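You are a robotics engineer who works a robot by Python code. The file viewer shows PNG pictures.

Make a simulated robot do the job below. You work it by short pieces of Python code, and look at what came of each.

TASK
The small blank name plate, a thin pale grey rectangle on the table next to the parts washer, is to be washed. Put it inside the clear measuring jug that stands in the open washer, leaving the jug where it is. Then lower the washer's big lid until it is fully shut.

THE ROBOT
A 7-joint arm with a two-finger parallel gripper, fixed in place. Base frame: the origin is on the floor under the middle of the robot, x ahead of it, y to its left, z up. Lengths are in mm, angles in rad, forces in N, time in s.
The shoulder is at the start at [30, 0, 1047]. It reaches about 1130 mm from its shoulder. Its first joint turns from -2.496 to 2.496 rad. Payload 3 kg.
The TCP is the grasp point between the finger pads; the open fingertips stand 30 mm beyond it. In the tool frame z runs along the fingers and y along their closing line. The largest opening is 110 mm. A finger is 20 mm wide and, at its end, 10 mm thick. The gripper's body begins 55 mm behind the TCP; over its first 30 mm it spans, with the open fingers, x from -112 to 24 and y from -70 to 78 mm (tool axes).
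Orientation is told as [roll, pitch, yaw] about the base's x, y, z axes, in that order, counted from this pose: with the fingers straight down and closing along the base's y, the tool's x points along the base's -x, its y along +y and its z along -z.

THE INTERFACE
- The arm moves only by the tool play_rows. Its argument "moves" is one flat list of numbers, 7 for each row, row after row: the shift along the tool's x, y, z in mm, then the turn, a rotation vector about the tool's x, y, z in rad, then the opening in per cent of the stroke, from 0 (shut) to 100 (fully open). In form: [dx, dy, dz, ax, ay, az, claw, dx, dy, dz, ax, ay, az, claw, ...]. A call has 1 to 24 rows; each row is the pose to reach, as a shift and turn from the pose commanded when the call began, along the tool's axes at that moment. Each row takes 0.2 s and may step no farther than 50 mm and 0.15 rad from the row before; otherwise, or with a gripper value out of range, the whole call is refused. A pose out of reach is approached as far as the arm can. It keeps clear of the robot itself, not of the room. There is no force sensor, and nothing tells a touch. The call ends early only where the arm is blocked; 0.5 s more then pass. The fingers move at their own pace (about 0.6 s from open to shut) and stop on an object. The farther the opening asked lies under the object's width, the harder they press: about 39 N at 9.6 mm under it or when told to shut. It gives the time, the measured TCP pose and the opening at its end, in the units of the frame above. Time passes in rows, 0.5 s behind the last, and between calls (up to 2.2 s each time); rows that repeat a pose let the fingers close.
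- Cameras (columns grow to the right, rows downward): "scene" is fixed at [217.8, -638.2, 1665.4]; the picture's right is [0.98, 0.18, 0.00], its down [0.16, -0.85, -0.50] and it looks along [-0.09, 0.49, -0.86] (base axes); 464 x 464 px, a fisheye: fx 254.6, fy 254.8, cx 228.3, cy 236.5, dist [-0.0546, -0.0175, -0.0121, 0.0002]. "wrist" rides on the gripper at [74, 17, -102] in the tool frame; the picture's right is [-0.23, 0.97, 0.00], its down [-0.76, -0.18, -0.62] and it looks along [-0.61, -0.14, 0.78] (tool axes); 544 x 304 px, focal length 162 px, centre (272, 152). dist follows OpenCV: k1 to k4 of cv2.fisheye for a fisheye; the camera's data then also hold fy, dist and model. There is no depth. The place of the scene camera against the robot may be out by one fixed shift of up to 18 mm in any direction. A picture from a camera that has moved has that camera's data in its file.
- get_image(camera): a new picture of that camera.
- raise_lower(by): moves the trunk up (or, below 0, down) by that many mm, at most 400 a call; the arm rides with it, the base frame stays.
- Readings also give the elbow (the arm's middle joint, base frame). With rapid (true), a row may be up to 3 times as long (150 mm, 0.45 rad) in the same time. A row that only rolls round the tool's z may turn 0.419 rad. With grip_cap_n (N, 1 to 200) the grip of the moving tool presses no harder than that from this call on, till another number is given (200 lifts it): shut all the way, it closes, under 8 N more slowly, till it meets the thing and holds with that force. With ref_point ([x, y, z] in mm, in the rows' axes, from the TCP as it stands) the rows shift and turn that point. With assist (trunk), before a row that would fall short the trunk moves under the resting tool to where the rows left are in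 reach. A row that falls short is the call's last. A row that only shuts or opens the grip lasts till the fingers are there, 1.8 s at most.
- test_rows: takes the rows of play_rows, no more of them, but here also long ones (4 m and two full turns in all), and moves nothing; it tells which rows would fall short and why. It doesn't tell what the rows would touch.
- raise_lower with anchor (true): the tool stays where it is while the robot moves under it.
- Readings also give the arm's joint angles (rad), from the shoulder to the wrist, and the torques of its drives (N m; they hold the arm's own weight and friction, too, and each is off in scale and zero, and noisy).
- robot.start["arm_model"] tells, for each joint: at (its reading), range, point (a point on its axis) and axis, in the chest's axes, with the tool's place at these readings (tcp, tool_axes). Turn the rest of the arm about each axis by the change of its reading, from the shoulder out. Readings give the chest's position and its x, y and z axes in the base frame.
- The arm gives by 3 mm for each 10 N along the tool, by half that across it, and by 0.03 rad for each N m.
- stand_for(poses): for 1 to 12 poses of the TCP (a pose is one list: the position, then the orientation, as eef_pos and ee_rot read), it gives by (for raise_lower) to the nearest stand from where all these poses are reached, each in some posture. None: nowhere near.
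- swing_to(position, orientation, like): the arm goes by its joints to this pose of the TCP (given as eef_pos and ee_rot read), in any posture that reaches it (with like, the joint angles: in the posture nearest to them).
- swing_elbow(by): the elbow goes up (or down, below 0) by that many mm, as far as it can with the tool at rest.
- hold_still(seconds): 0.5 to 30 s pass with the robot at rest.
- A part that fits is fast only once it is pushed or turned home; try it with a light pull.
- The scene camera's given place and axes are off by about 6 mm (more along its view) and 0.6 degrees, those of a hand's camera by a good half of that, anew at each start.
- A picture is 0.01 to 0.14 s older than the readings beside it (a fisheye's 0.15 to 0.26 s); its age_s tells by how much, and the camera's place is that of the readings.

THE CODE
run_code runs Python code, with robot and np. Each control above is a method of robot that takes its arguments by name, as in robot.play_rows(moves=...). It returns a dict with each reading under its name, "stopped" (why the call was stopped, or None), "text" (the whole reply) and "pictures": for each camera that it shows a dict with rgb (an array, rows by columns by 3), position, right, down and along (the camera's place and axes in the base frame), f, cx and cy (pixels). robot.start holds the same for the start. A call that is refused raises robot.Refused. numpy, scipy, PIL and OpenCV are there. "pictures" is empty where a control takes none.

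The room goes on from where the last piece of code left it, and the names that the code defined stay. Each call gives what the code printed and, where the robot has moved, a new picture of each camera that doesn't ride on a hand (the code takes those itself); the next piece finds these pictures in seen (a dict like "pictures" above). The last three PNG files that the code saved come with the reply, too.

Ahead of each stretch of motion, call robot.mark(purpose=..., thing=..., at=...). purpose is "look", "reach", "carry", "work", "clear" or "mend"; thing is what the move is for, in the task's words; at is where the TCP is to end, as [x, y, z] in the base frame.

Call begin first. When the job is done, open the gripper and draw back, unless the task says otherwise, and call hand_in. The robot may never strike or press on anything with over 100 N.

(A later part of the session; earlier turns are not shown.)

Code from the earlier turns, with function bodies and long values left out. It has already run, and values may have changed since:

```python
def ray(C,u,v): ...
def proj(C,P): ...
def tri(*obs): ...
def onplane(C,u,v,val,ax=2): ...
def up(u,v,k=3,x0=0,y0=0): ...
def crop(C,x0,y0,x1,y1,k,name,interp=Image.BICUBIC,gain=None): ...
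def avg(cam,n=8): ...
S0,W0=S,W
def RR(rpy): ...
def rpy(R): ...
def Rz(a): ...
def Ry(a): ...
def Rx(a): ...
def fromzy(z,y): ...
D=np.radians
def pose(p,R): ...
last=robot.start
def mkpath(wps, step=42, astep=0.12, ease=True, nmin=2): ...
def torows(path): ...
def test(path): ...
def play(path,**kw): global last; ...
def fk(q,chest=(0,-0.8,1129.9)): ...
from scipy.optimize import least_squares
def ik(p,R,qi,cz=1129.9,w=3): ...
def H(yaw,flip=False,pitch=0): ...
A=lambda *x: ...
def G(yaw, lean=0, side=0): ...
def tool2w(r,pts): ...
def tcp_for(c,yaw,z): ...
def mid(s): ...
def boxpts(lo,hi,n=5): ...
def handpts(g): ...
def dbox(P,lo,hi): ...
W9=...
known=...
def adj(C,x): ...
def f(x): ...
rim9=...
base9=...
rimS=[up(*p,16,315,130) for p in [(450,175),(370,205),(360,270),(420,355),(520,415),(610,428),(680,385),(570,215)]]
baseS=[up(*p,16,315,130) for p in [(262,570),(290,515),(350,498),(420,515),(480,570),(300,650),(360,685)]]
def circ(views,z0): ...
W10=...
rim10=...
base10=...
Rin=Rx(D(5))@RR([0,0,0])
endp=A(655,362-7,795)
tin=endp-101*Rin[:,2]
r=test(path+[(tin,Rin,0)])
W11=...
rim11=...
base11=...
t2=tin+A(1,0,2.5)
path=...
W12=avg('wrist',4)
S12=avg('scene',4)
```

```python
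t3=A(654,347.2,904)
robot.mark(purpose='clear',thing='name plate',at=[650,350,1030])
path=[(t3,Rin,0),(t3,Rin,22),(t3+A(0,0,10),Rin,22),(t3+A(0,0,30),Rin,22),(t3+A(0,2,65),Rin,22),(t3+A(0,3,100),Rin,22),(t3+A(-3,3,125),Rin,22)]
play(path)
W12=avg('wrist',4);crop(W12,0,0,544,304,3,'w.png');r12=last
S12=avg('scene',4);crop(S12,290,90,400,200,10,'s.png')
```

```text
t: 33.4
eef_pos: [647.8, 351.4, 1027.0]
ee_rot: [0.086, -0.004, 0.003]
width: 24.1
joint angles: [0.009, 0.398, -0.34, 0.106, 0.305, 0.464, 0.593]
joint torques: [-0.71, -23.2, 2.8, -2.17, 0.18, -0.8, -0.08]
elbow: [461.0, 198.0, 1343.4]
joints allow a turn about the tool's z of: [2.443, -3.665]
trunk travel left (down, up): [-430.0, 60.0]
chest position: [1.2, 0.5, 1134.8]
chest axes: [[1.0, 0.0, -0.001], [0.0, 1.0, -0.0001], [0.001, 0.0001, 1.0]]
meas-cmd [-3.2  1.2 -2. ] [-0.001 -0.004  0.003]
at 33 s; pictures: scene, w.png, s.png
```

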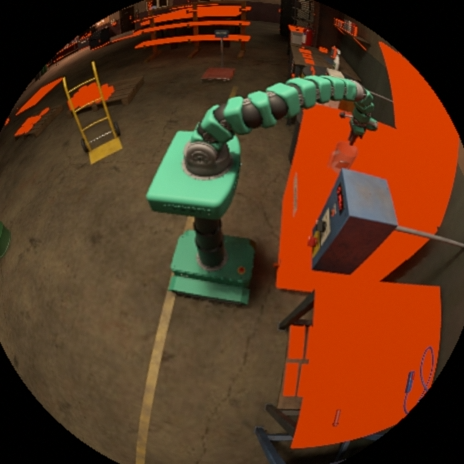

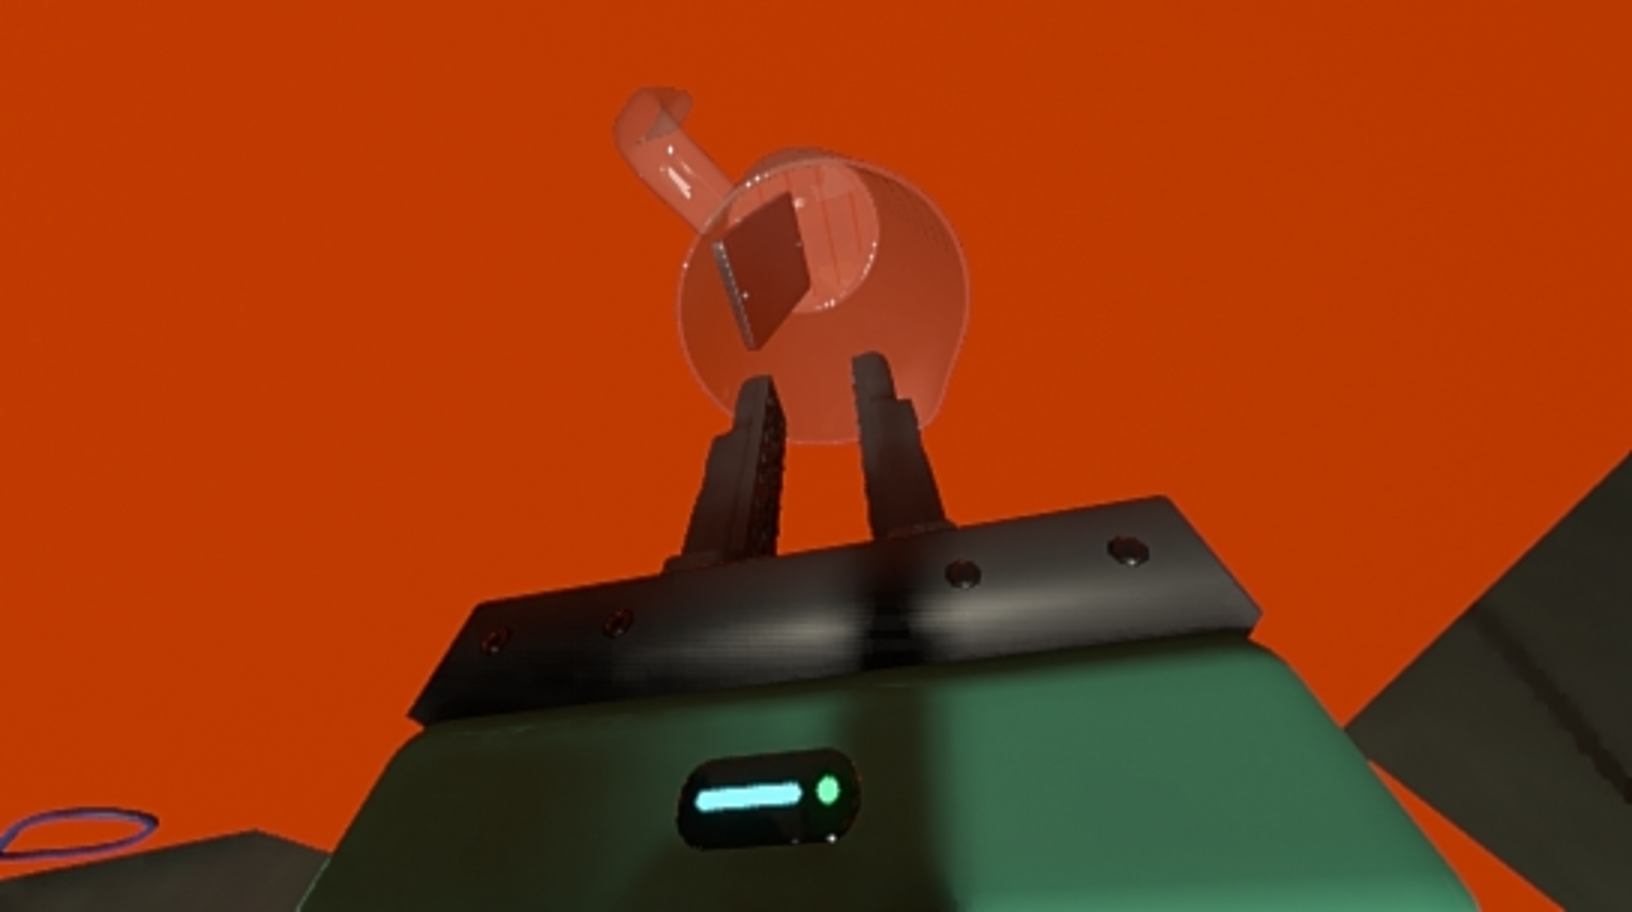

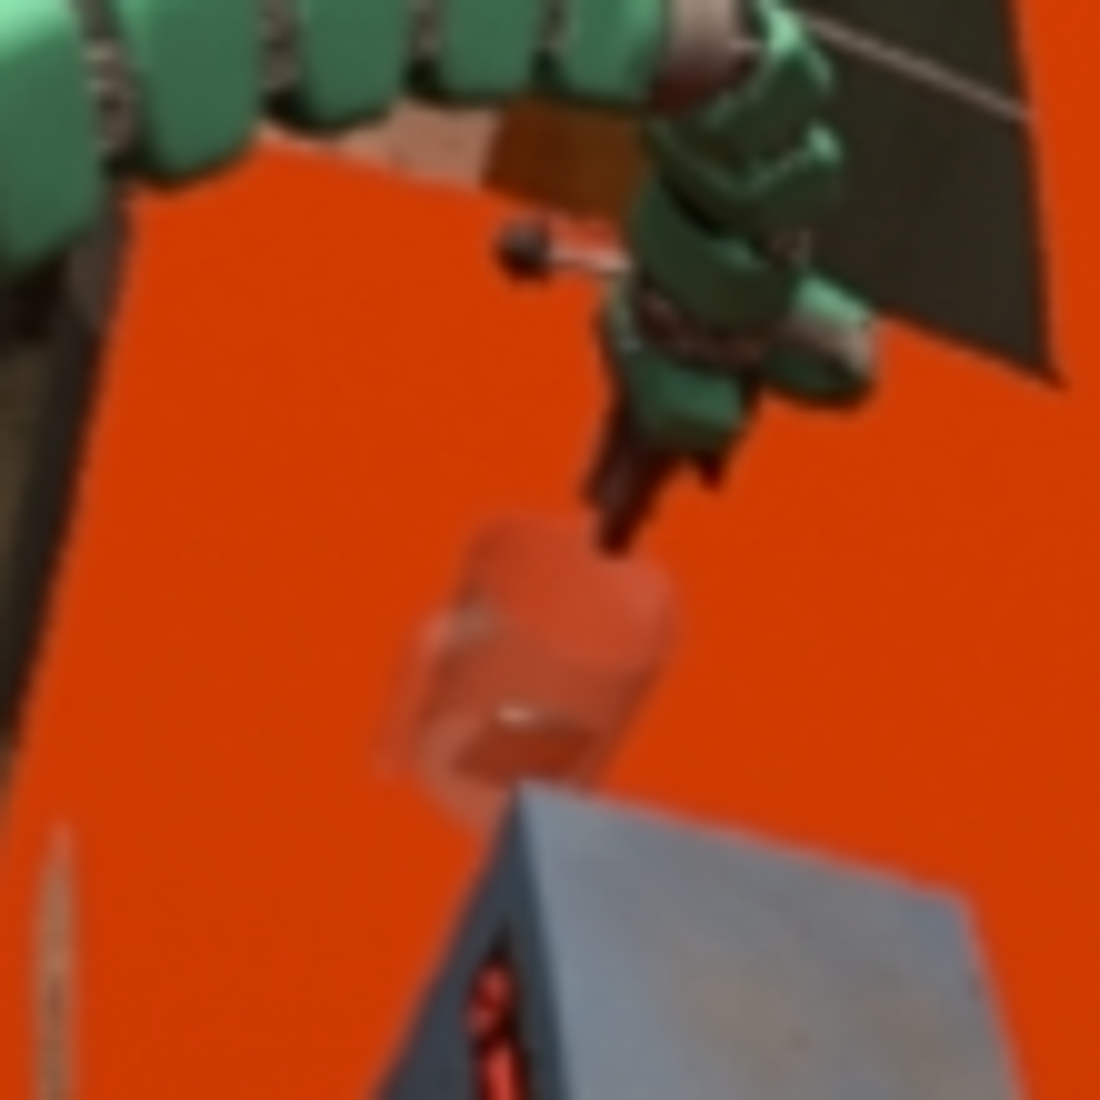

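```python
def orange(C):
    a=C['rgb'].astype(float);return a[...,0]-0.5*a[...,1]-0.8*a[...,2]
def edgepts(C,p0,p1,n=25,rad=4):
    from scipy.ndimage import map_coordinates
    p0=np.array(p0);p1=np.array(p1);d=(p1-p0)/np.linalg.norm(p1-p0);nr=np.array([-d[1],d[0]]);o=orange(C);out=[]
    for s in np.linspace(0.06,0.94,n):
        c=p0+(p1-p0)*s;t=np.linspace(-rad,rad,81);v=map_coordinates(o,[c[1]+nr[1]*t,c[0]+nr[0]*t],order=1,mode='nearest')
        g=np.abs(np.gradient(v));g[g<0.4*g.max()]=0
        out.append(c+nr*(g@t/g.sum()))
    return np.array(out)
def plane(C,pts):
    ds=np.array([ray(C,*p)[1] for p in pts]);n=np.linalg.svd(ds)[2][-1];return n,np.array(C['position'])@n,np.abs(ds@n).max()*C['f']
# scene recalibration incl. jug circles and the table edge
def f2(x):
    C=adj(S0,x);r=[np.concatenate([(proj(C,P_)[0]-uv)/0.7 for P_,uv in known])]
    for pts,c,rr in ((rimS,(655.3,362,937),60),(baseS,(654.6,362,793),49.4)):
        r.append([(np.hypot(*(onplane_(C,uv,c[2])[:2]-c[:2]))-rr)/5 for uv in pts])
    r.append([(onplane_(C,up(*p),859.3)[0]-479.5)/3 for p in [(944,872),(936,980),(908,1192),(874,1345)]])
    r.append((proj(C,A(474.6,-251.6,1189.1))[0]-up(1046,648))/2)
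    return np.r_[np.concatenate(r),x[:3]/13,x[3:]/0.008]
def onplane_(C,uv,z):
    o,d=ray(C,*uv);return o+d*(z-o[2])/d[2]
xs=least_squares(f2,np.zeros(6)).x;print(xs.round(4),f2(xs).round(1));SC=adj(S0,xs)
E={}
E['rimL']=[(W0,(1497,100),(1275,545)),(W10,(1630,250),(1312,670)),(W12,(1630,452),(1350,722)),(SC,(925,310),(1180,381))]
E['lidL']=[(W0,(1290,562),(1630,742)),(W10,(1340,720),(1570,910)),(W12,(1378,765),(1562,910)),(SC,(1143,135),(1186,370))]
for k,L in E.items():
    pl=[plane(C,edgepts(C,up(*a),up(*b),rad=7 if C is SC else 4)) for C,a,b in L];print(k,[round(p[2],1) for p in pl])
    N=np.array([p[0] for p in pl]);b=np.array([p[1] for p in pl])
    print([ (n.round(3),round(c,1)) for n,c,_ in pl])
    if k=='rimL':
        for x in (450,700,1000):
            s=np.linalg.lstsq(N[:,1:],b-N[:,0]*x,rcond=None)[0];print(x,s.round(1),(N@np.r_[x,s]-b).round(1))
    else:
        for z in (1050,1200,1400,1560):
            s=np.linalg.lstsq(N[:,:2],b-N[:,2]*z,rcond=None)[0];print(z,s.round(1),(N@np.r_[s,z]-b).round(1))
```

```text
[ 4.39260e+00 -6.36670e+00  2.22474e+01 -2.00000e-02  1.90000e-03
 -1.51000e-02] [-1.2 -0.  -1.2 -0.1  0.8  0.2  0.9  0.2 -0.2 -0.9 -0.  -0.7  0.1 -0.2
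  0.1  0.2  0.5 -0.3 -0.3  0.1  0.2 -0.3 -0.5  0.5 -0.2 -0.1  0.5  0.9
 -0.3  0.3 -0.4 -0.9 -1.1 -0.5  1.3  0.5 -1.3  0.3 -0.5  1.7 -2.5  0.2
 -1.9]
rimL [np.float64(0.4), np.float64(0.1), np.float64(0.0), np.float64(1.2)]
[(array([0.001, 0.67 , 0.742]), np.float64(1194.4)), (array([-0.   , -0.559, -0.829]), np.float64(-1205.2)), (array([-0.   , -0.387, -0.922]), np.float64(-1182.0)), (array([-0.004,  0.468,  0.884]), np.float64(1189.5))]
450 [682.  992.3] [-0.6  1.1  2.9  4.6]
700 [681.  993.1] [-0.5  0.9  2.4  3.8]
1000 [679.8 994.1] [-0.4  0.7  1.8  2.8]
lidL [np.float64(0.2), np.float64(0.4), np.float64(0.4), np.float64(0.2)]
[(array([-0.704,  0.633, -0.322]), np.float64(-635.6)), (array([-0.583,  0.759, -0.291]), np.float64(-397.6)), (array([-0.574,  0.767, -0.287]), np.float64(-377.0)), (array([-0.854,  0.33 , -0.402]), np.float64(-1081.1))]
1050 [1030.  672.] [-2.5  1.4  0.3  0.9]
1200 [962.  676.1] [-0.2  0.6 -0.5  0.1]
1400 [871.4 681.7] [ 2.9 -0.4 -1.5 -1.1]
1560 [798.8 686.2] [ 5.3 -1.2 -2.3 -2. ]
at 33 s; pictures: none, as the robot has not moved
```

```python
print('lid tip',onplane(SC,*up(113,130,6,360,20),680,1),onplane(SC,*up(128,127,6,360,20),680,1),onplane(SC,*up(232,195,6,360,20),500,1))
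print('FL corner',onplane(W0,*up(1497,94),993),onplane(SC,*up(917,308),993),tri((W0,*up(1497,94)),(SC,*up(917,308))))
print('FR corner',onplane(W0,*up(700,290),993),onplane(W9,*up(648,272),993),tri((W0,*up(700,290)),(W9,*up(648,272))))
print('right edge',onplane(W0,*up(798,550),993),onplane(W9,*up(765,388),993))
print('front edge',onplane(W9,*up(740,155),993),onplane(W9,*up(700,208),993))
print('gap line',onplane(W9,*up(1630,335),993),onplane(W9,*up(1200,511),993))
print('back edge',[onplane(W12,*up(*p),993) for p in [(1342,730),(0,880),(255,830),(330,852)]])
for y in (-60,-75,-90):
    print(y,[onplane(SC,*up(*p,6,360,20),y,1)[[0,2]] for p in [(598,705),(578,890),(545,1050),(482,1238),(463,1243),(466,1268),(420,1315),(290,1438)]])
crop(SC,360,20,464,260,6,'s2.png')
crop(SC,370,30,430,90,16,'s.png');crop(SC,410,190,464,260,14,'s3.png')
```

```text
lid tip [ 788.6  680.  1582.4] [ 804.3  680.  1598.6] [ 833.1  500.  1601.5]
FL corner [439.1 670.6 993. ] [439.3 654.3 993. ] (array([445.5, 693.6, 971.9]), [0.5, 0.5])
FR corner [443.2 -75.8 993. ] [444.1 -83.3 993. ] (array([ 442.1,  -75.5, 1003.1]), [3.1, 3.1])
right edge [885.5 -78.6 993. ] [599.2 -81.3 993. ]
front edge [430.1  45.  993. ] [436.8  -7.7 993. ]
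gap line [1084.4  628.8  993. ] [1086.4  238.4  993. ]
back edge [array([1070. ,  689.4,  993. ]), array([ 882.4, -298.5,  993. ]), array([881.6, -92.8, 993. ]), array([940.1, -90.6, 993. ])]
-60 [array([ 876.7, 1498.6]), array([ 938.2, 1356.9]), array([1007.6, 1217.6]), array([1108.1, 1007.7]), array([1091.6,  994.8]), array([1122.7,  966.1]), array([1123.7,  889.2]), array([1131.5,  653.7])]
-75 [array([ 860. , 1503.4]), array([ 919.8, 1365.4]), array([ 987.4, 1229.6]), array([1085.3, 1025.2]), array([1069.3, 1012.6]), array([1099.6,  984.6]), array([1100.6,  909.7]), array([1108.1,  680.2])]
-90 [array([ 843.2, 1508.3]), array([ 901.4, 1373.9]), array([ 967.3, 1241.7]), array([1062.6, 1042.6]), array([1047. , 1030.4]), array([1076.4, 1003.1]), array([1077.5,  930.2]), array([1084.8,  706.7])]
at 33 s; pictures: s2.png, s.png, s3.png
```

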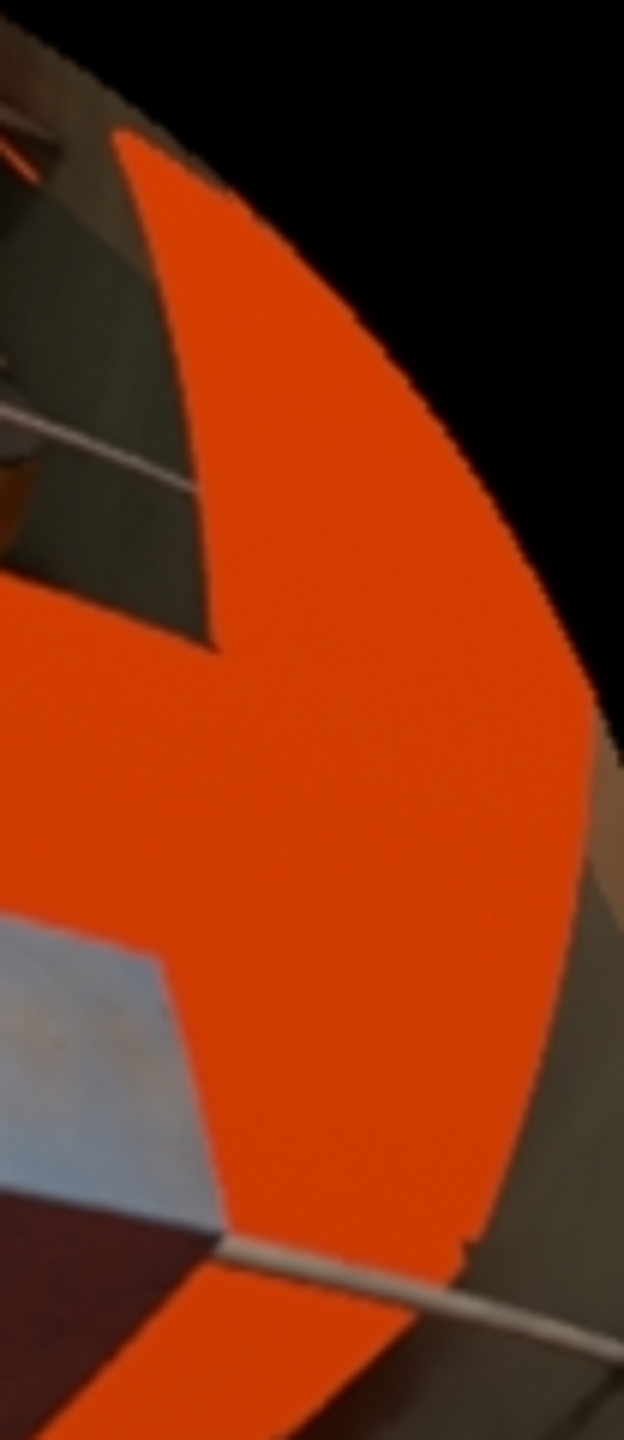

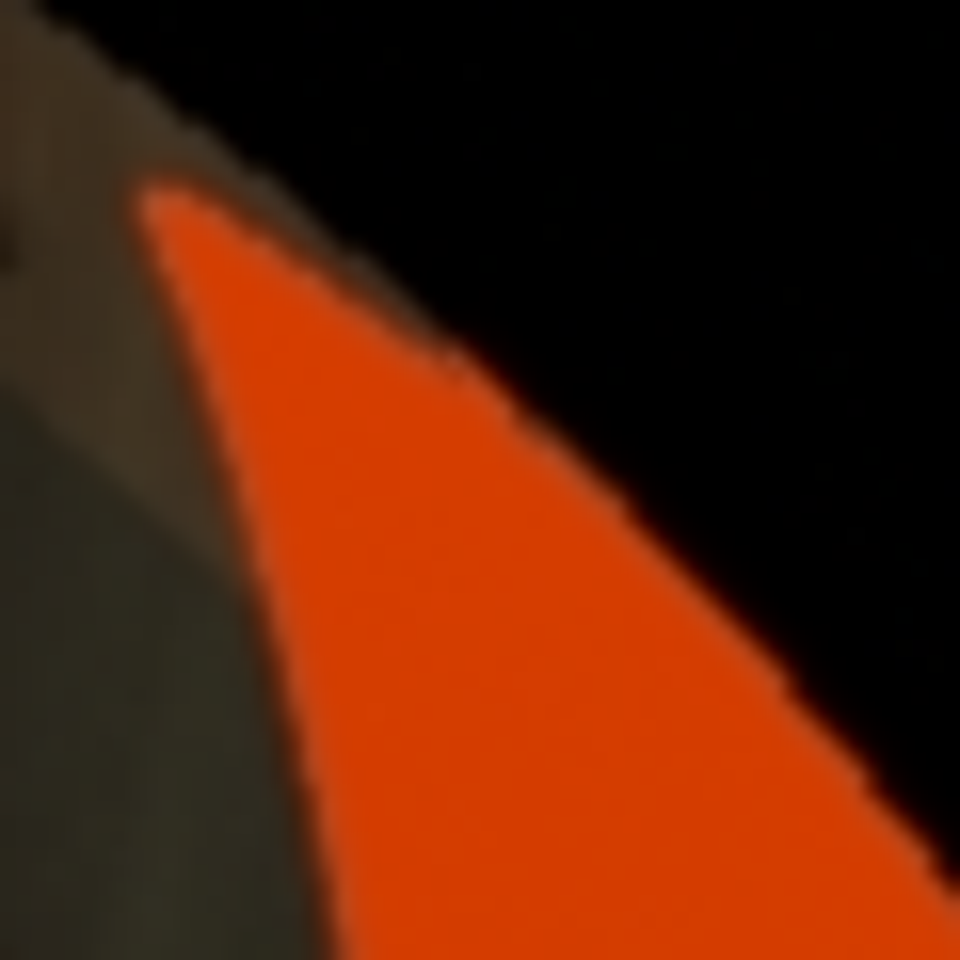

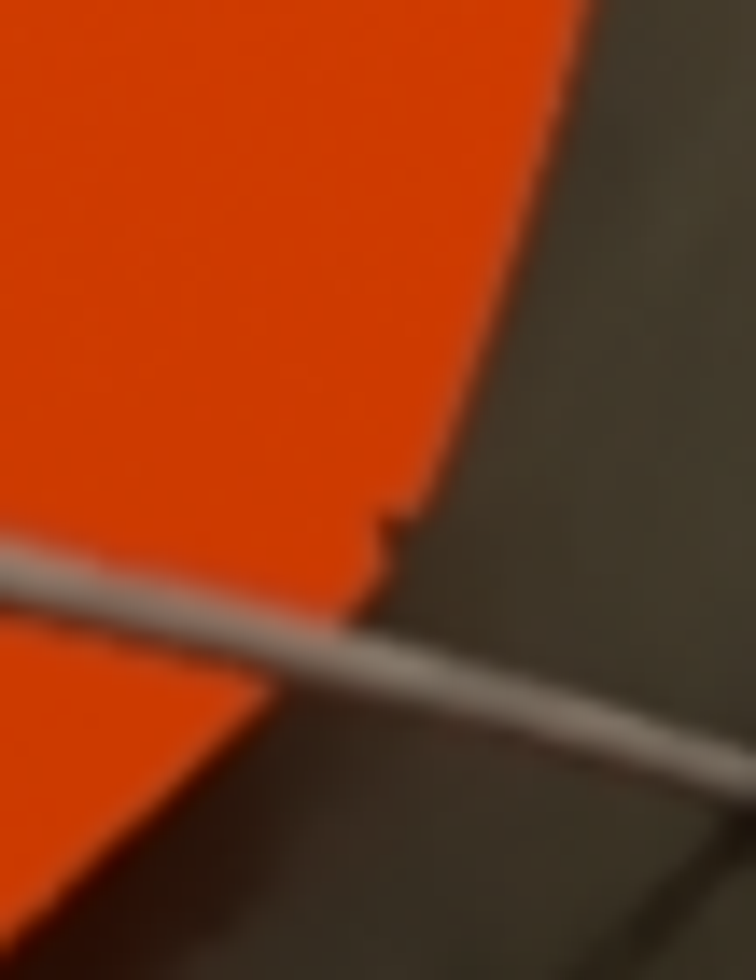

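```python
hinge=A(1065,0,1005)
def lidpt(th,L,y,off=0): return hinge+A(-np.cos(D(th)),0,np.sin(D(th)))*L+A(np.sin(D(th)),0,np.cos(D(th)))*off+A(0,y,0)
for y in (100,300,450):
    print('y',y)
    for th in (65,45,25,0):
        p=lidpt(th,650,y,10)
        print(th,p.round(),[(ph,robot.stand_for(poses=[pose(p,H(0,False,ph))])['by']) for ph in (0,15,30,45,60,75)])
```

```text
y 100
65 [ 799.  100. 1598.] [(0, 0.0), (15, 0.0), (30, None), (45, None), (60, None), (75, None)]
45 [ 612.  100. 1472.] [(0, 0.0), (15, 0.0), (30, 0.0), (45, 0.0), (60, 0.0), (75, 0.0)]
25 [ 480.  100. 1289.] [(0, -200.0), (15, -200.0), (30, -100.0), (45, 0.0), (60, 0.0), (75, 0.0)]
0 [ 415.  100. 1015.] [(0, None), (15, None), (30, -400.0), (45, -300.0), (60, -200.0), (75, 0.0)]
y 300
65 [ 799.  300. 1598.] [(0, 0.0), (15, None), (30, None), (45, None), (60, None), (75, None)]
45 [ 612.  300. 1472.] [(0, 0.0), (15, 0.0), (30, 0.0), (45, 0.0), (60, 0.0), (75, None)]
25 [ 480.  300. 1289.] [(0, 0.0), (15, 0.0), (30, 0.0), (45, 0.0), (60, 0.0), (75, 0.0)]
0 [ 415.  300. 1015.] [(0, 0.0), (15, 0.0), (30, -200.0), (45, 0.0), (60, 0.0), (75, 0.0)]
y 450
65 [ 799.  450. 1598.] [(0, None), (15, None), (30, None), (45, None), (60, None), (75, None)]
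45 [ 612.  450. 1472.] [(0, 0.0), (15, 0.0), (30, 0.0), (45, 0.0), (60, None), (75, None)]
25 [ 480.  450. 1289.] [(0, 0.0), (15, 0.0), (30, 0.0), (45, 0.0), (60, 0.0), (75, 0.0)]
0 [ 415.  450. 1015.] [(0, 0.0), (15, 0.0), (30, 0.0), (45, 0.0), (60, 0.0), (75, 0.0)]
at 33 s; pictures: scene
```

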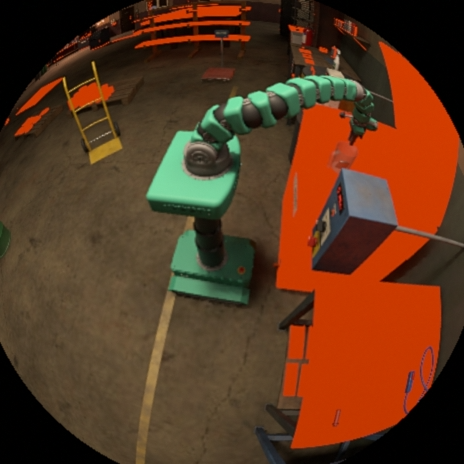

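```python
for flip in (False,True):
  for y in (150,300):
    sg=-1 if flip else 1
    L=[(A(620,330,1170),RR([0,0,D(sg*25)]),40),(A(570,290,1370),H(10,flip,50),60),(A(620,240,1580),H(10,flip,5),80),(lidpt(65,655,y,10),H(10,flip,5),50)]
    for th,ph in ((55,20),(45,30),(35,35),(25,35),(15,35),(7,35),(0,35)): L.append((lidpt(th,655,y,10),H(10,flip,ph),50))
    print(flip,y,end=': ');test(L)
```

```text
False 150: would fall short: row 9, 10, 11 (row 9: joint 4 at its end (1 is at the shoulder); short by 104.0 mm and 0.0 rad; the last pose is in reach with the trunk moved by -350.0 mm; with assist the robot looks for a place from which the rows are in reach)
False 300: would fall short: row 10, 11 (row 10: joint 4 at its end (1 is at the shoulder); short by 79.0 mm and 0.0 rad; the last pose is in reach with the trunk moved by -200.0 mm; with assist the robot looks for a place from which the rows are in reach)
True 150: would fall short: row 9, 10, 11 (row 9: joint 4 at its end (1 is at the shoulder); short by 104.0 mm and 0.0 rad; the last pose is in reach with the trunk moved by -350.0 mm; with assist the robot looks for a place from which the rows are in reach)
True 300: would fall short: row 10, 11 (row 10: joint 4 at its end (1 is at the shoulder); short by 79.0 mm and 0.0 rad; the last pose is in reach with the trunk moved by -200.0 mm; with assist the robot looks for a place from which the rows are in reach)
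at 33 s; pictures: scene
```

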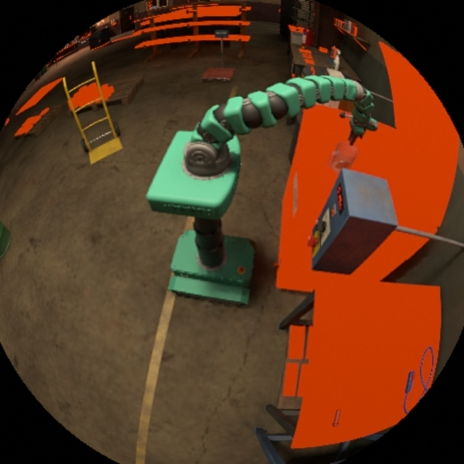

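```python
wps=[(A(635,342,1130),RR([0,0,D(8)]),30),(A(585,300,1350),H(5,False,52),55),(A(620,255,1585),H(5,False,5),80)]
path=mkpath(wps,step=48,astep=0.135)
def lidframe(th): return np.c_[A(-np.cos(D(th)),0,np.sin(D(th))),A(0,1,0),A(np.sin(D(th)),0,np.cos(D(th)))]
print(len(path),[round(dbox((p+handpts(g)@R.T-hinge)@lidframe(65.6),(0,-90,-10),(650,690,30))) for p,R,g in path])
r=test(path)
if 'every row' in r['text']:
    robot.mark(purpose='reach',thing="washer's lid",at=[780,280,1600])
    play(path)
    W13=avg('wrist',4);crop(W13,0,0,544,304,3,'w.png');r13=last
```

```text
22 [167, 150, 136, 131, 131, 135, 143, 154, 167, 183, 196, 209, 220, 229, 230, 224, 205, 183, 161, 140, 134, 137]
every row is in reach
t: 38.6
eef_pos: [617.3, 258.7, 1584.6]
ee_rot: [-1.481, 0.007, 1.66]
width: 87.8
joint angles: [0.016, -0.016, -0.435, 0.344, 0.717, 0.089, -1.414]
joint torques: [-0.31, -10.88, 7.68, -4.91, -0.02, -0.9, 0.04]
elbow: [148.1, 206.9, 1575.9]
joints allow a turn about the tool's z of: [4.712, -2.967]
trunk travel left (down, up): [-430.0, 60.0]
chest position: [1.1, 0.8, 1136.4]
chest axes: [[1.0, 0.0, -0.0003], [0.0, 1.0, -0.0001], [0.0003, 0.0001, 1.0]]
meas-cmd [-2.7  3.7 -0.4] [-0.007  0.002  0.002]
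at 39 s; pictures: scene, w.png
```

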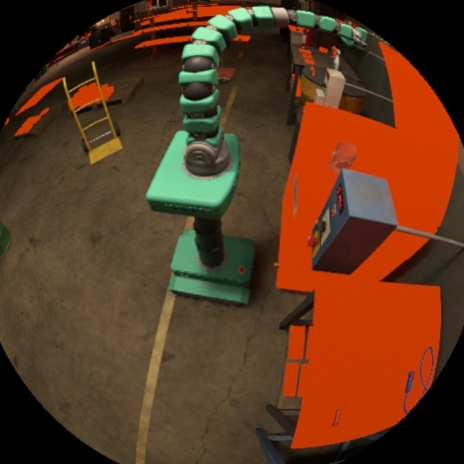

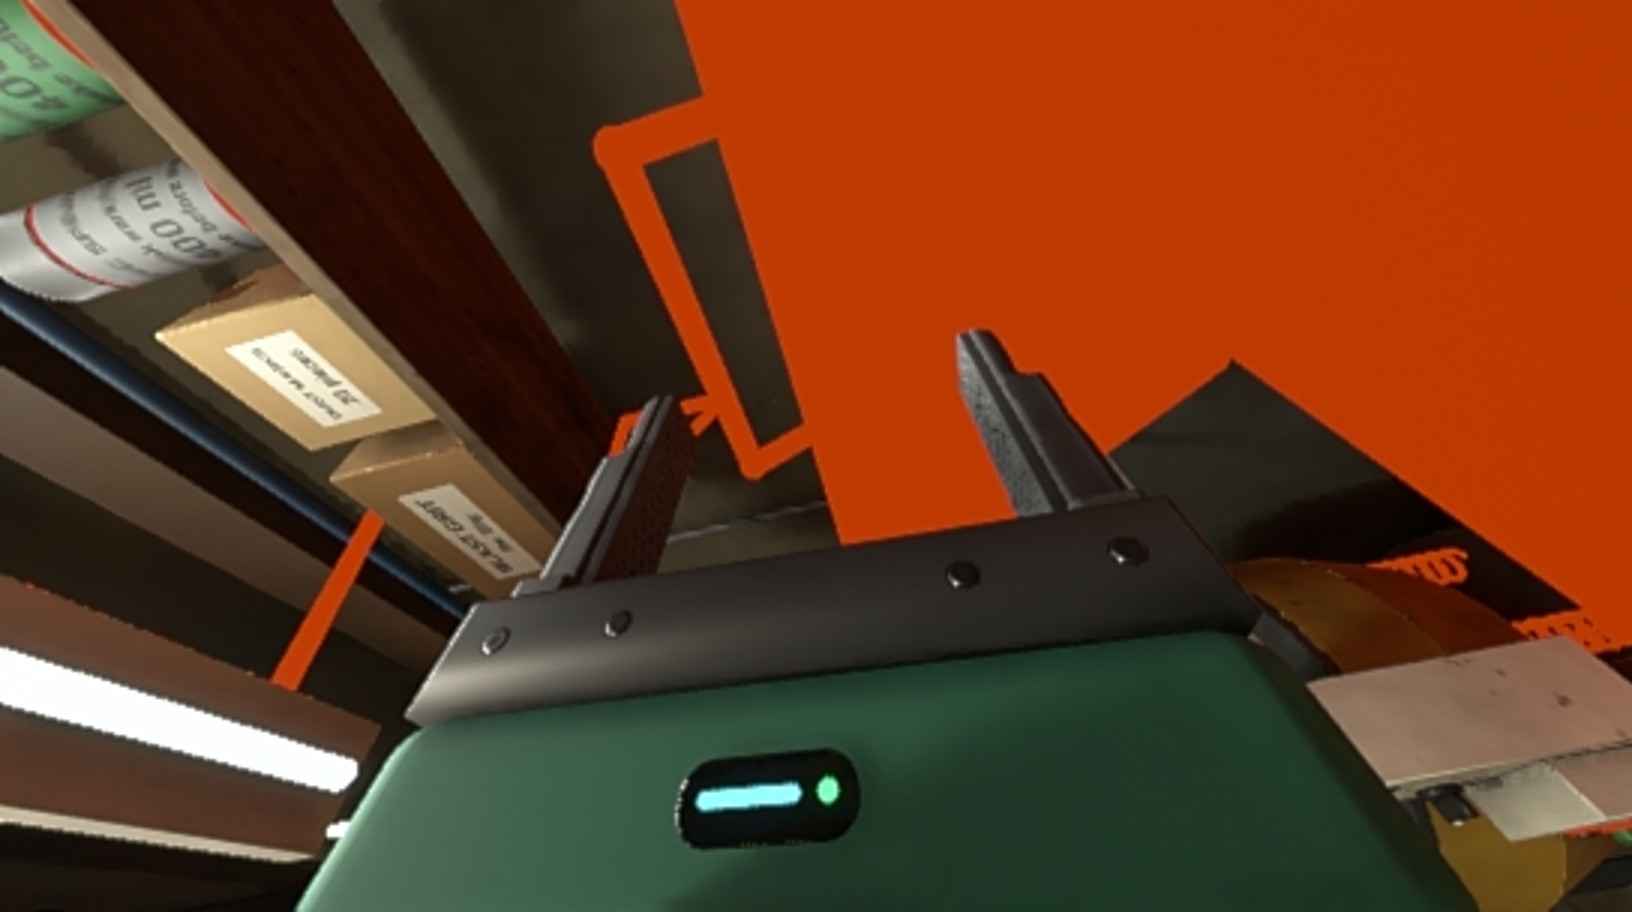

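```python
crop(W13,185,20,295,175,8,'w.png')
def onlid(C,uv,off,th=65.6):
    F=lidframe(th);n=F[:,2];p0=A(871.4,0,1400)+n*off   # underside passes (871.4,1400)
    o,d=ray(C,*uv);return o+d*((p0-o)@n)/(d@n)
pts={'bar R':(615,148),'bar L':(752,463),'post R':(710,117),'post L':(808,435),'edge0':(675,0),'edge1':(843,545)}
for off in (0,12,25):
    print(off,{k:onlid(W13,up(*v),off).round() for k,v in pts.items()})
pl=plane(W13,edgepts(W13,up(1232,360),up(1575,605)));print(pl)
for x in (500,1000): print((pl[1]-pl[0][0]*x-pl[0][1]*678)/pl[0][2])
print(onplane(W13,*up(1232,360),678,1),onplane(W13,*up(1110,453),678,1))
```

```text
0 {'bar R': array([ 762.,  203., 1641.]), 'bar L': array([ 762.,  389., 1640.]), 'post R': array([ 780.,  203., 1601.]), 'post L': array([ 781.,  392., 1600.]), 'edge0': array([ 780.,  165., 1601.]), 'edge1': array([ 781.,  525., 1599.])}
12 {'bar R': array([ 774.,  204., 1644.]), 'bar L': array([ 774.,  400., 1643.]), 'post R': array([ 793.,  205., 1602.]), 'post L': array([ 793.,  402., 1601.]), 'edge0': array([ 793.,  165., 1602.]), 'edge1': array([ 794.,  542., 1600.])}
25 {'bar R': array([ 787.,  205., 1647.]), 'bar L': array([ 787.,  411., 1647.]), 'post R': array([ 807.,  206., 1603.]), 'post L': array([ 807.,  414., 1603.]), 'edge0': array([ 807.,  165., 1603.]), 'edge1': array([ 808.,  560., 1601.])}
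(array([1.90789086e-04, 7.51179077e-01, 6.60098446e-01]), np.float64(1171.6637715872748), np.float64(0.07782667155695618))
1003.288171913676
1003.1436562831218
[1066.2  678.  1003.8] [ 946.   678.  1244.7]
at 39 s; pictures: w.png
```

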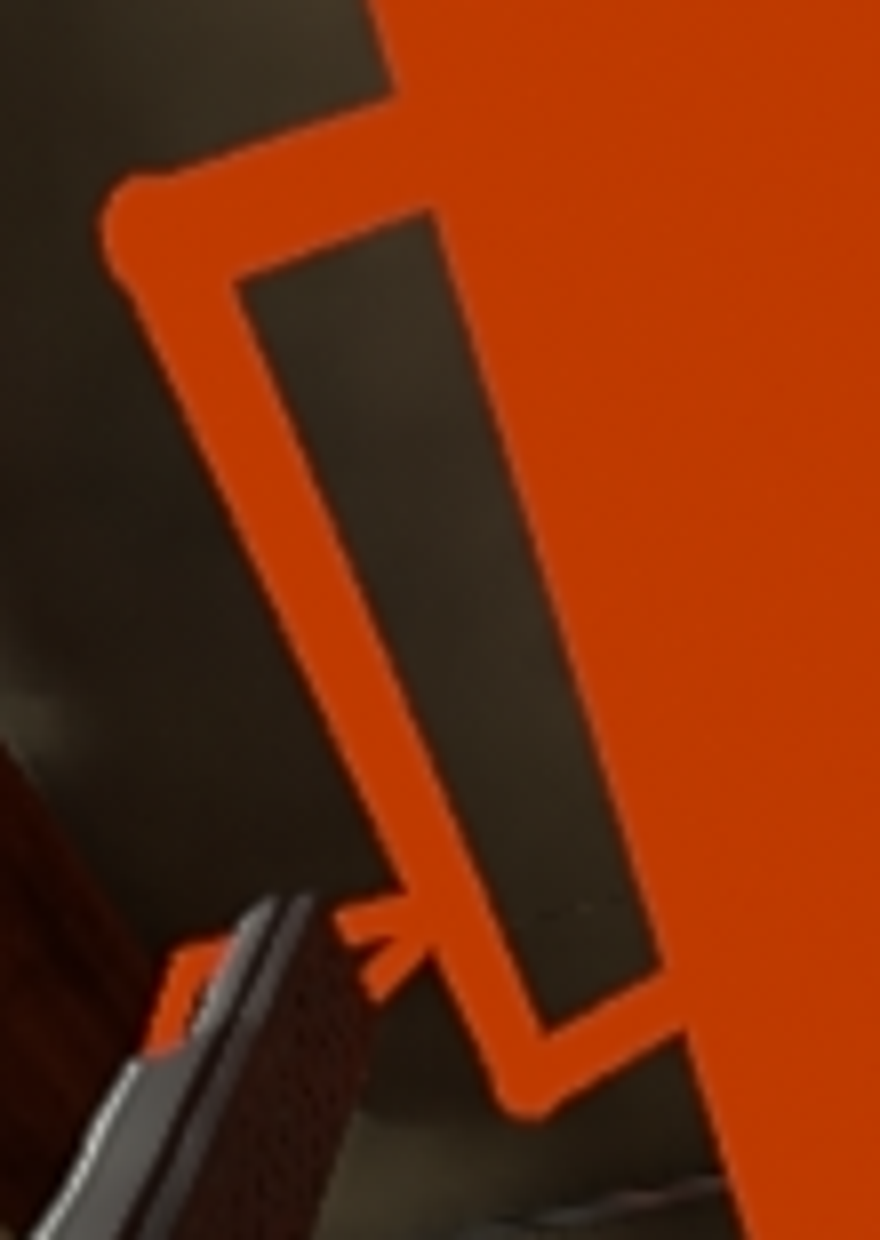

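```python
hg=A(1082,0,1020);bar=A(774,0,1643)
Rb=np.linalg.norm(bar-hg);a0=np.degrees(np.arctan2(bar[2]-hg[2],hg[0]-bar[0]));print(Rb,a0)
def barpt(a,y,R=None): 
    R=Rb if R is None else R
    return hg+A(-np.cos(D(a)),0,np.sin(D(a)))*R+A(0,y,0)
for y in (240,300,350):
  for ph0 in (-15,-5,5):
    for ph1 in (55,70):
        L=[(barpt(a0,y)-60*H(0,False,ph0)[:,2],H(0,False,ph0),35)]
        for s in np.linspace(0,1,12): L.append((barpt(a0-s*66.5,y),H(0,False,ph0+(ph1-ph0)*s),0))
        print(y,ph0,ph1,robot.test_rows(moves=torows(L))['text'][:170])
```

```text
694.9769780359634 63.693036174258204
240 -15 55 would fall short: row 10, 11, 12, 13 (row 10: joint 4 at its end (1 is at the shoulder); short by 42.0 mm and 0.052 rad; the last pose is in reach with the trunk moved by
240 -15 70 every row is in reach
240 -5 55 would fall short: row 10, 11, 12, 13 (row 10: joint 4 at its end (1 is at the shoulder); short by 16.0 mm and 0.017 rad; the last pose is in reach with the trunk moved by
240 -5 70 every row is in reach
240 5 55 would fall short: row 11, 12, 13 (row 11: joint 4 at its end (1 is at the shoulder); short by 63.0 mm and 0.07 rad; the last pose is in reach with the trunk moved by -150
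240 5 70 every row is in reach
300 -15 55 every row is in reach
300 -15 70 every row is in reach
300 -5 55 every row is in reach
300 -5 70 every row is in reach
300 5 55 every row is in reach
300 5 70 every row is in reach
350 -15 55 would fall short: row 5, 6, 7, 8, 9, 10, 11, 12, 13 (row 5: joint 3, 4 at its end (1 is at the shoulder); short by 35.0 mm and 0.052 rad; another posture of the arm reach
350 -15 70 would fall short: row 5, 6, 7, 8, 9, 10, 11, 12, 13 (row 5: joint 3, 4 at its end (1 is at the shoulder); short by 19.0 mm and 0.035 rad; another posture of the arm reach
350 -5 55 every row is in reach
350 -5 70 every row is in reach
350 5 55 would fall short: row 2 (row 2: the arm can't take that pose from this posture; short by 15.0 mm and 0.0 rad; another posture of the arm reaches the last pose; with assis
350 5 70 would fall short: row 2 (row 2: the arm can't take that pose from this posture; short by 15.0 mm and 0.0 rad; another posture of the arm reaches the last pose; with assis
at 39 s; pictures: scene
```

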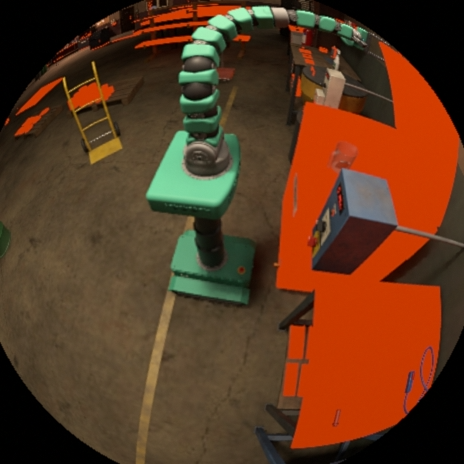

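```python
Rh=H(0,False,0)
path=mkpath([(A(675,288,1635),H(1,False,1),50),(A(715,298,1643),Rh,40)],step=35)
r=test(path)
if 'every row' in r['text']:
    play(path)
    W14=avg('wrist',4);crop(W14,0,0,544,304,3,'w.png');r14=last
```

```text
every row is in reach
t: 40.4
eef_pos: [711.2, 301.4, 1640.4]
ee_rot: [-1.569, 0.0, 1.577]
width: 44.0
joint angles: [0.463, 0.161, -0.489, 0.003, -0.11, 0.302, -0.674]
joint torques: [-0.4, -8.47, 12.07, -4.59, -1.39, -0.51, 0.1]
elbow: [303.4, 167.4, 1537.5]
joints allow a turn about the tool's z of: [4.189, -2.269]
trunk travel left (down, up): [-430.0, 60.0]
chest position: [0.8, -0.1, 1135.6]
chest axes: [[1.0, 0.0, -0.0005], [0.0, 1.0, 0.0], [0.0005, 0.0, 1.0]]
meas-cmd [-3.8  3.4 -2.6] [-0.     0.002  0.006]
at 40 s; pictures: scene, w.png
```

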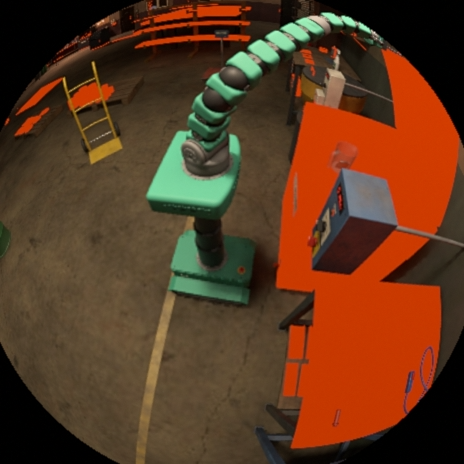

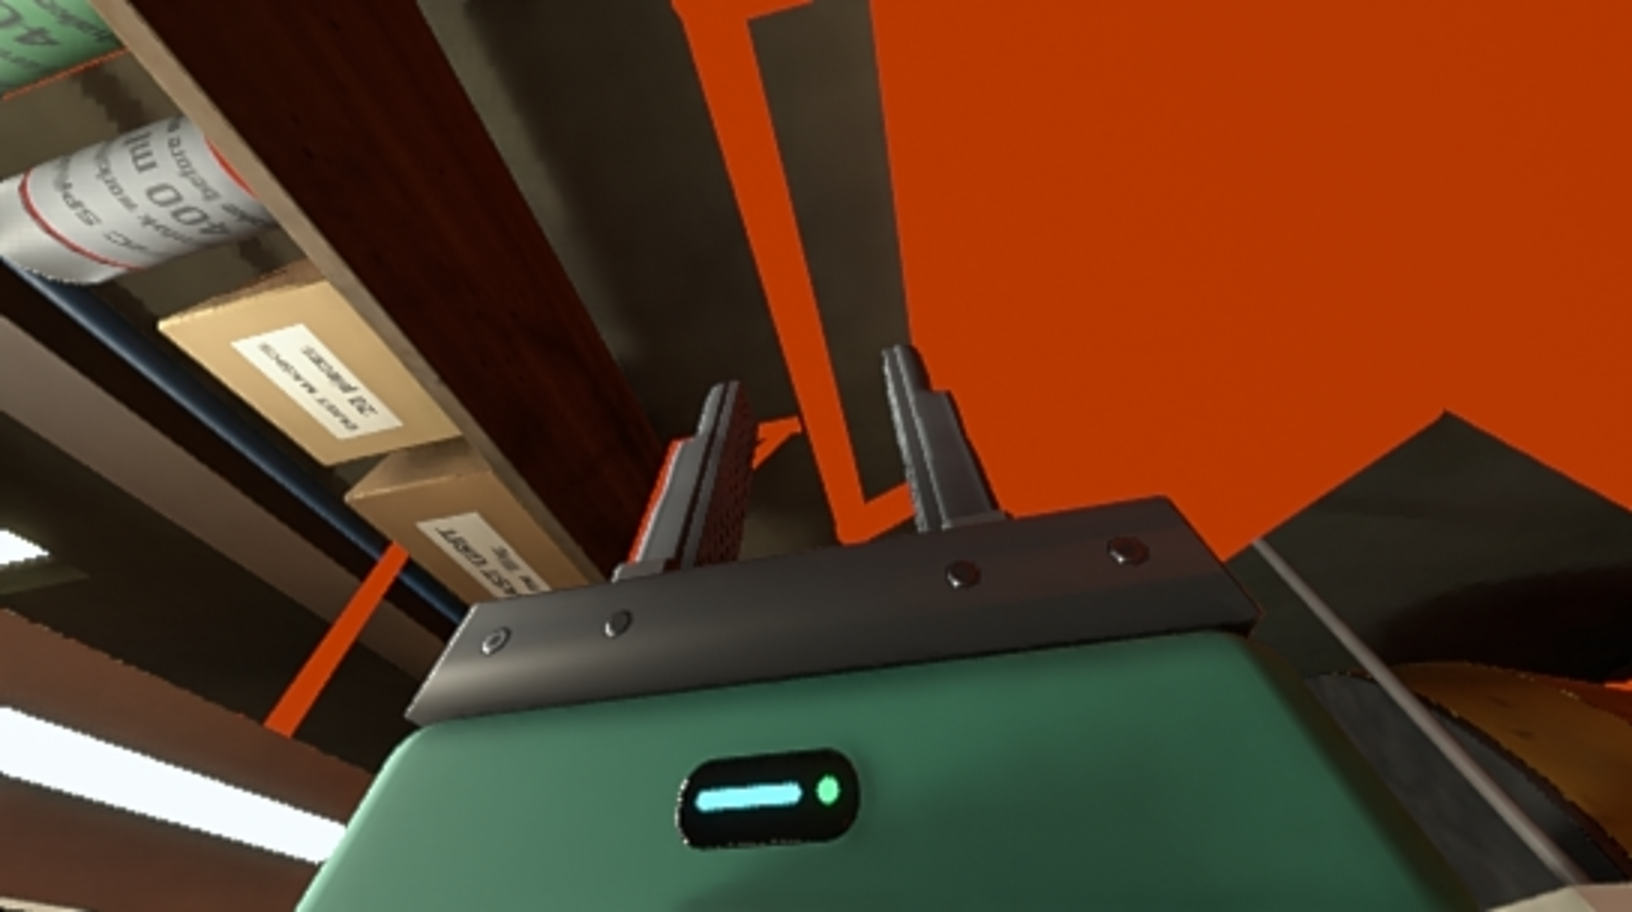

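```python
def line2(obs,y=300):
    pl=[plane(C,edgepts(C,up(*a),up(*b),rad=3)) for C,a,b in obs]
    N=np.array([p[0] for p in pl]);b=np.array([p[1] for p in pl])
    return np.linalg.lstsq(N[:,[0,2]],b-N[:,1]*y,rcond=None)[0].round(1),N[:,1].round(3),[round(p[2],2) for p in pl]
print('bar top',line2([(W13,(606,172),(705,385)),(W14,(685,35),(795,410))]))
print('bar bottom',line2([(W13,(644,167),(758,446)),(W14,(748,22),(866,502))]))
print('lid edge',line2([(W13,(718,140),(803,422)),(W14,(872,20),(910,335))]))
print('corner R',tri((W13,*up(234,284,8,185,20)),(W14,*up(747,19))),'corner L',tri((W13,*up(547,1035,8,185,20)),(W14,*up(866,504))))
print('hinge corner',tri((W13,*up(1232,360)),(W14,*up(1446,410))),onplane(W14,*up(1446,410),684,1),onplane(W13,*up(1232,360),684,1))
```

```text
bar top (array([ 778.9, 1654. ]), array([ 0.001, -0.   ]), [np.float64(0.07), np.float64(0.14)])
bar bottom (array([ 785.7, 1638. ]), array([0.006, 0.005]), [np.float64(0.09), np.float64(0.1)])
lid edge (array([ 807.5, 1603.4]), array([-0.001, -0.002]), [np.float64(0.13), np.float64(0.14)])
corner R (array([ 779.4,  213.5, 1637.2]), [0.5, 0.5]) corner L (array([ 782.1,  394.9, 1636.2]), [0.6, 0.6])
hinge corner (array([1054.6,  668.6, 1015.5]), [0.9, 0.9]) [1068.8  684.   995.7] [1072.7  684.   996.9]
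at 40 s; pictures: none, as the robot has not moved
```

```python
gp=A(781,298,1647.5)
path=[(A(728,298,1646),Rh,36),(A(752,298,1647.5),Rh,33),(A(773,298,1647.5),Rh,31),(gp,Rh,30),(gp,Rh,0)]
r=test(path)
if 'every row' in r['text']:
    play(path,grip_cap_n=30)
    W15=avg('wrist',4);crop(W15,0,0,544,304,3,'w.png');r15=last
```

```text
every row is in reach
t: 43.0
eef_pos: [778.0, 301.1, 1644.8]
ee_rot: [-1.571, -0.001, 1.576]
width: 15.6
joint angles: [-0.026, 0.3, -0.281, -0.03, -0.559, 0.319, -0.852]
joint torques: [0.02, -24.24, 5.57, -9.92, -1.42, -2.99, -0.1]
elbow: [378.0, 182.1, 1513.8]
joints allow a turn about the tool's z of: [4.189, -2.269]
trunk travel left (down, up): [-430.0, 60.0]
chest position: [0.9, -0.0, 1135.5]
chest axes: [[1.0, 0.0, -0.0006], [0.0, 1.0, -0.0001], [0.0006, 0.0001, 1.0]]
meas-cmd [-3.   3.1 -2.7] [ 0.001 -0.     0.005]
at 43 s; pictures: scene, w.png
```

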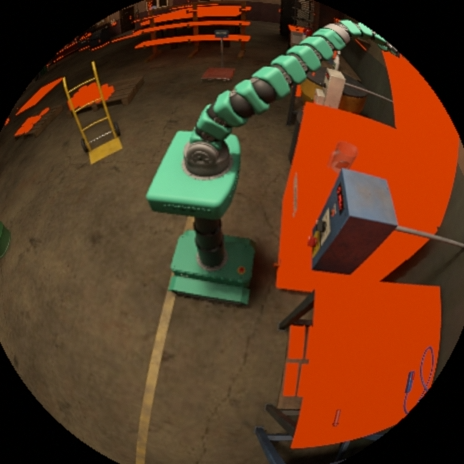

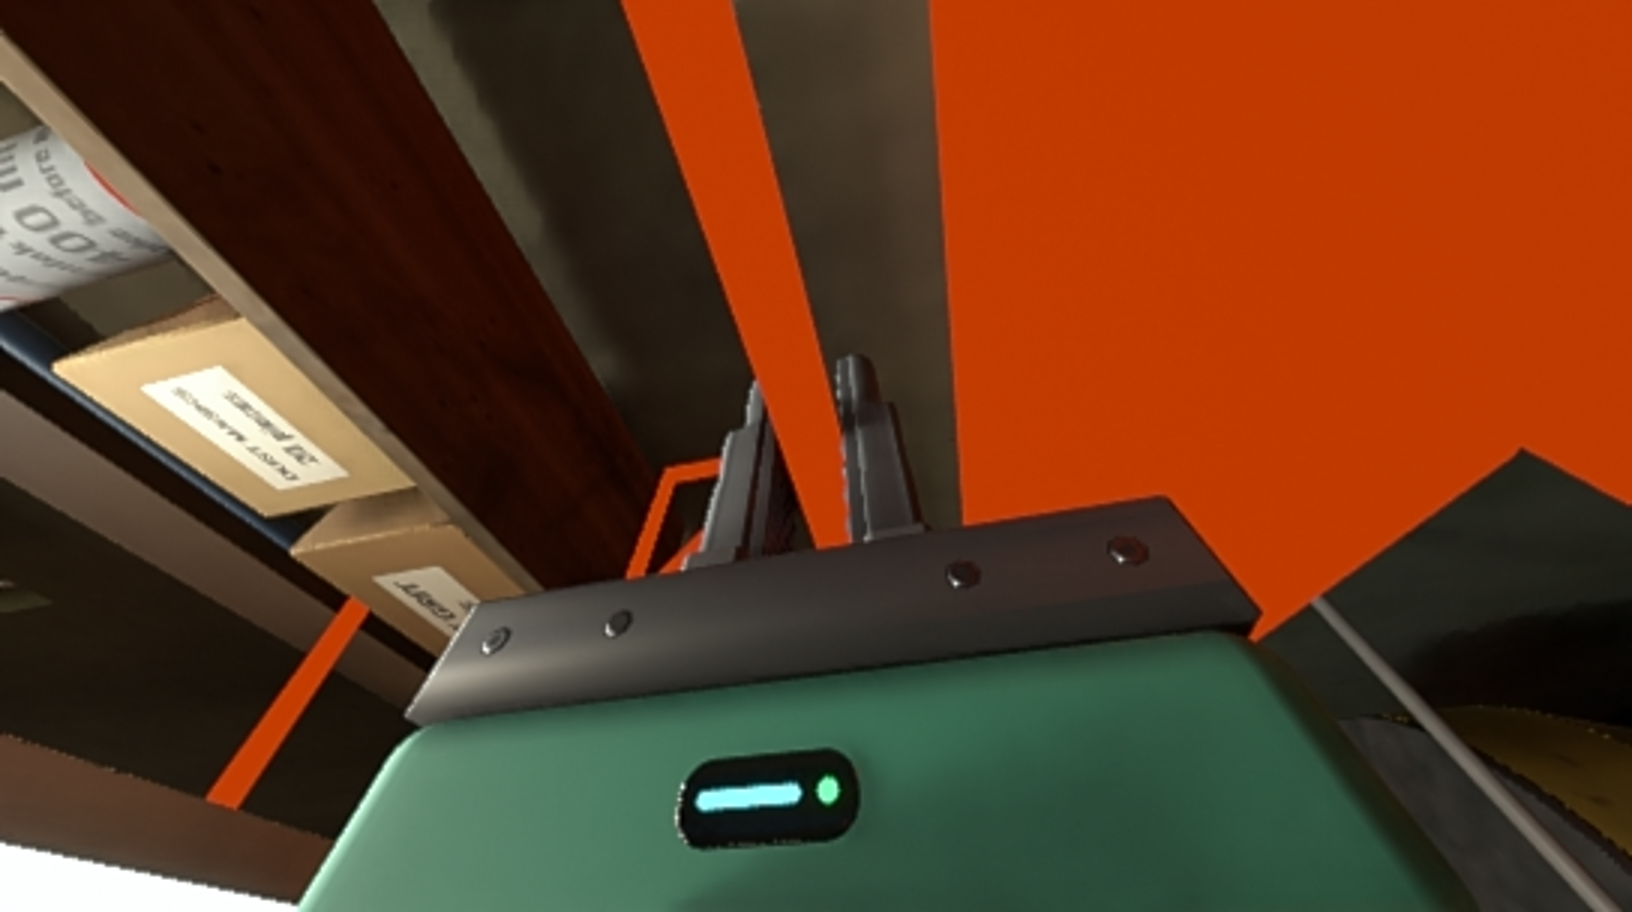

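```python
bar=A(779,0,1645);Rb=np.linalg.norm(bar-hg);a0=np.degrees(np.arctan2(bar[2]-hg[2],hg[0]-bar[0]));print(Rb,a0)
def pitch(a): return 63*(a0-a)/(a0+1.5)
off0=gp-barpt(a0,300)
def arc(a_from,a_to,n,off_from=np.zeros(3),off_to=np.zeros(3)):
    w=np.ones(n);w[0]=w[-1]=0.4
    if n>5: w[1]=w[-2]=0.8
    s=np.cumsum(w)/w.sum()
    return [(barpt(a_from+(a_to-a_from)*x,300)+off_from+(off_to-off_from)*x,H(0,False,pitch(a_from+(a_to-a_from)*x)),0) for x in s]
path=arc(a0,46,10,off0,off0*0.5)
r=test(path+arc(46,-1.5,12))
if 'every row' in r['text']:
    robot.mark(purpose='work',thing="washer's lid",at=[float(x) for x in barpt(-1.2,300)])
    play(path)
    W16=avg('wrist',4);crop(W16,0,0,544,304,3,'w.png');r16=last
    S16=avg('scene',4);crop(S16,232,0,464,232,5,'s.png')
```

```text
694.5746900082092 64.13589248080376
every row is in reach
t: 45.6
eef_pos: [599.0, 299.3, 1518.1]
ee_rot: [-1.272, -0.001, 1.577]
width: 15.6
joint angles: [-0.002, -0.005, -0.49, 0.302, 0.482, 0.195, -1.023]
joint torques: [0.95, -9.02, 8.65, -0.32, -0.76, 0.19, -0.11]
elbow: [141.7, 237.6, 1552.4]
joints allow a turn about the tool's z of: [4.189, -2.618]
trunk travel left (down, up): [-430.0, 60.0]
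chest position: [-0.5, 1.2, 1136.4]
chest axes: [[1.0, 0.0, -0.0003], [0.0, 1.0, -0.0001], [0.0003, 0.0001, 1.0]]
meas-cmd [-1.5  0.3 -2.8] [ 0.001 -0.005  0.006]
at 46 s; pictures: scene, w.png, s.png
```

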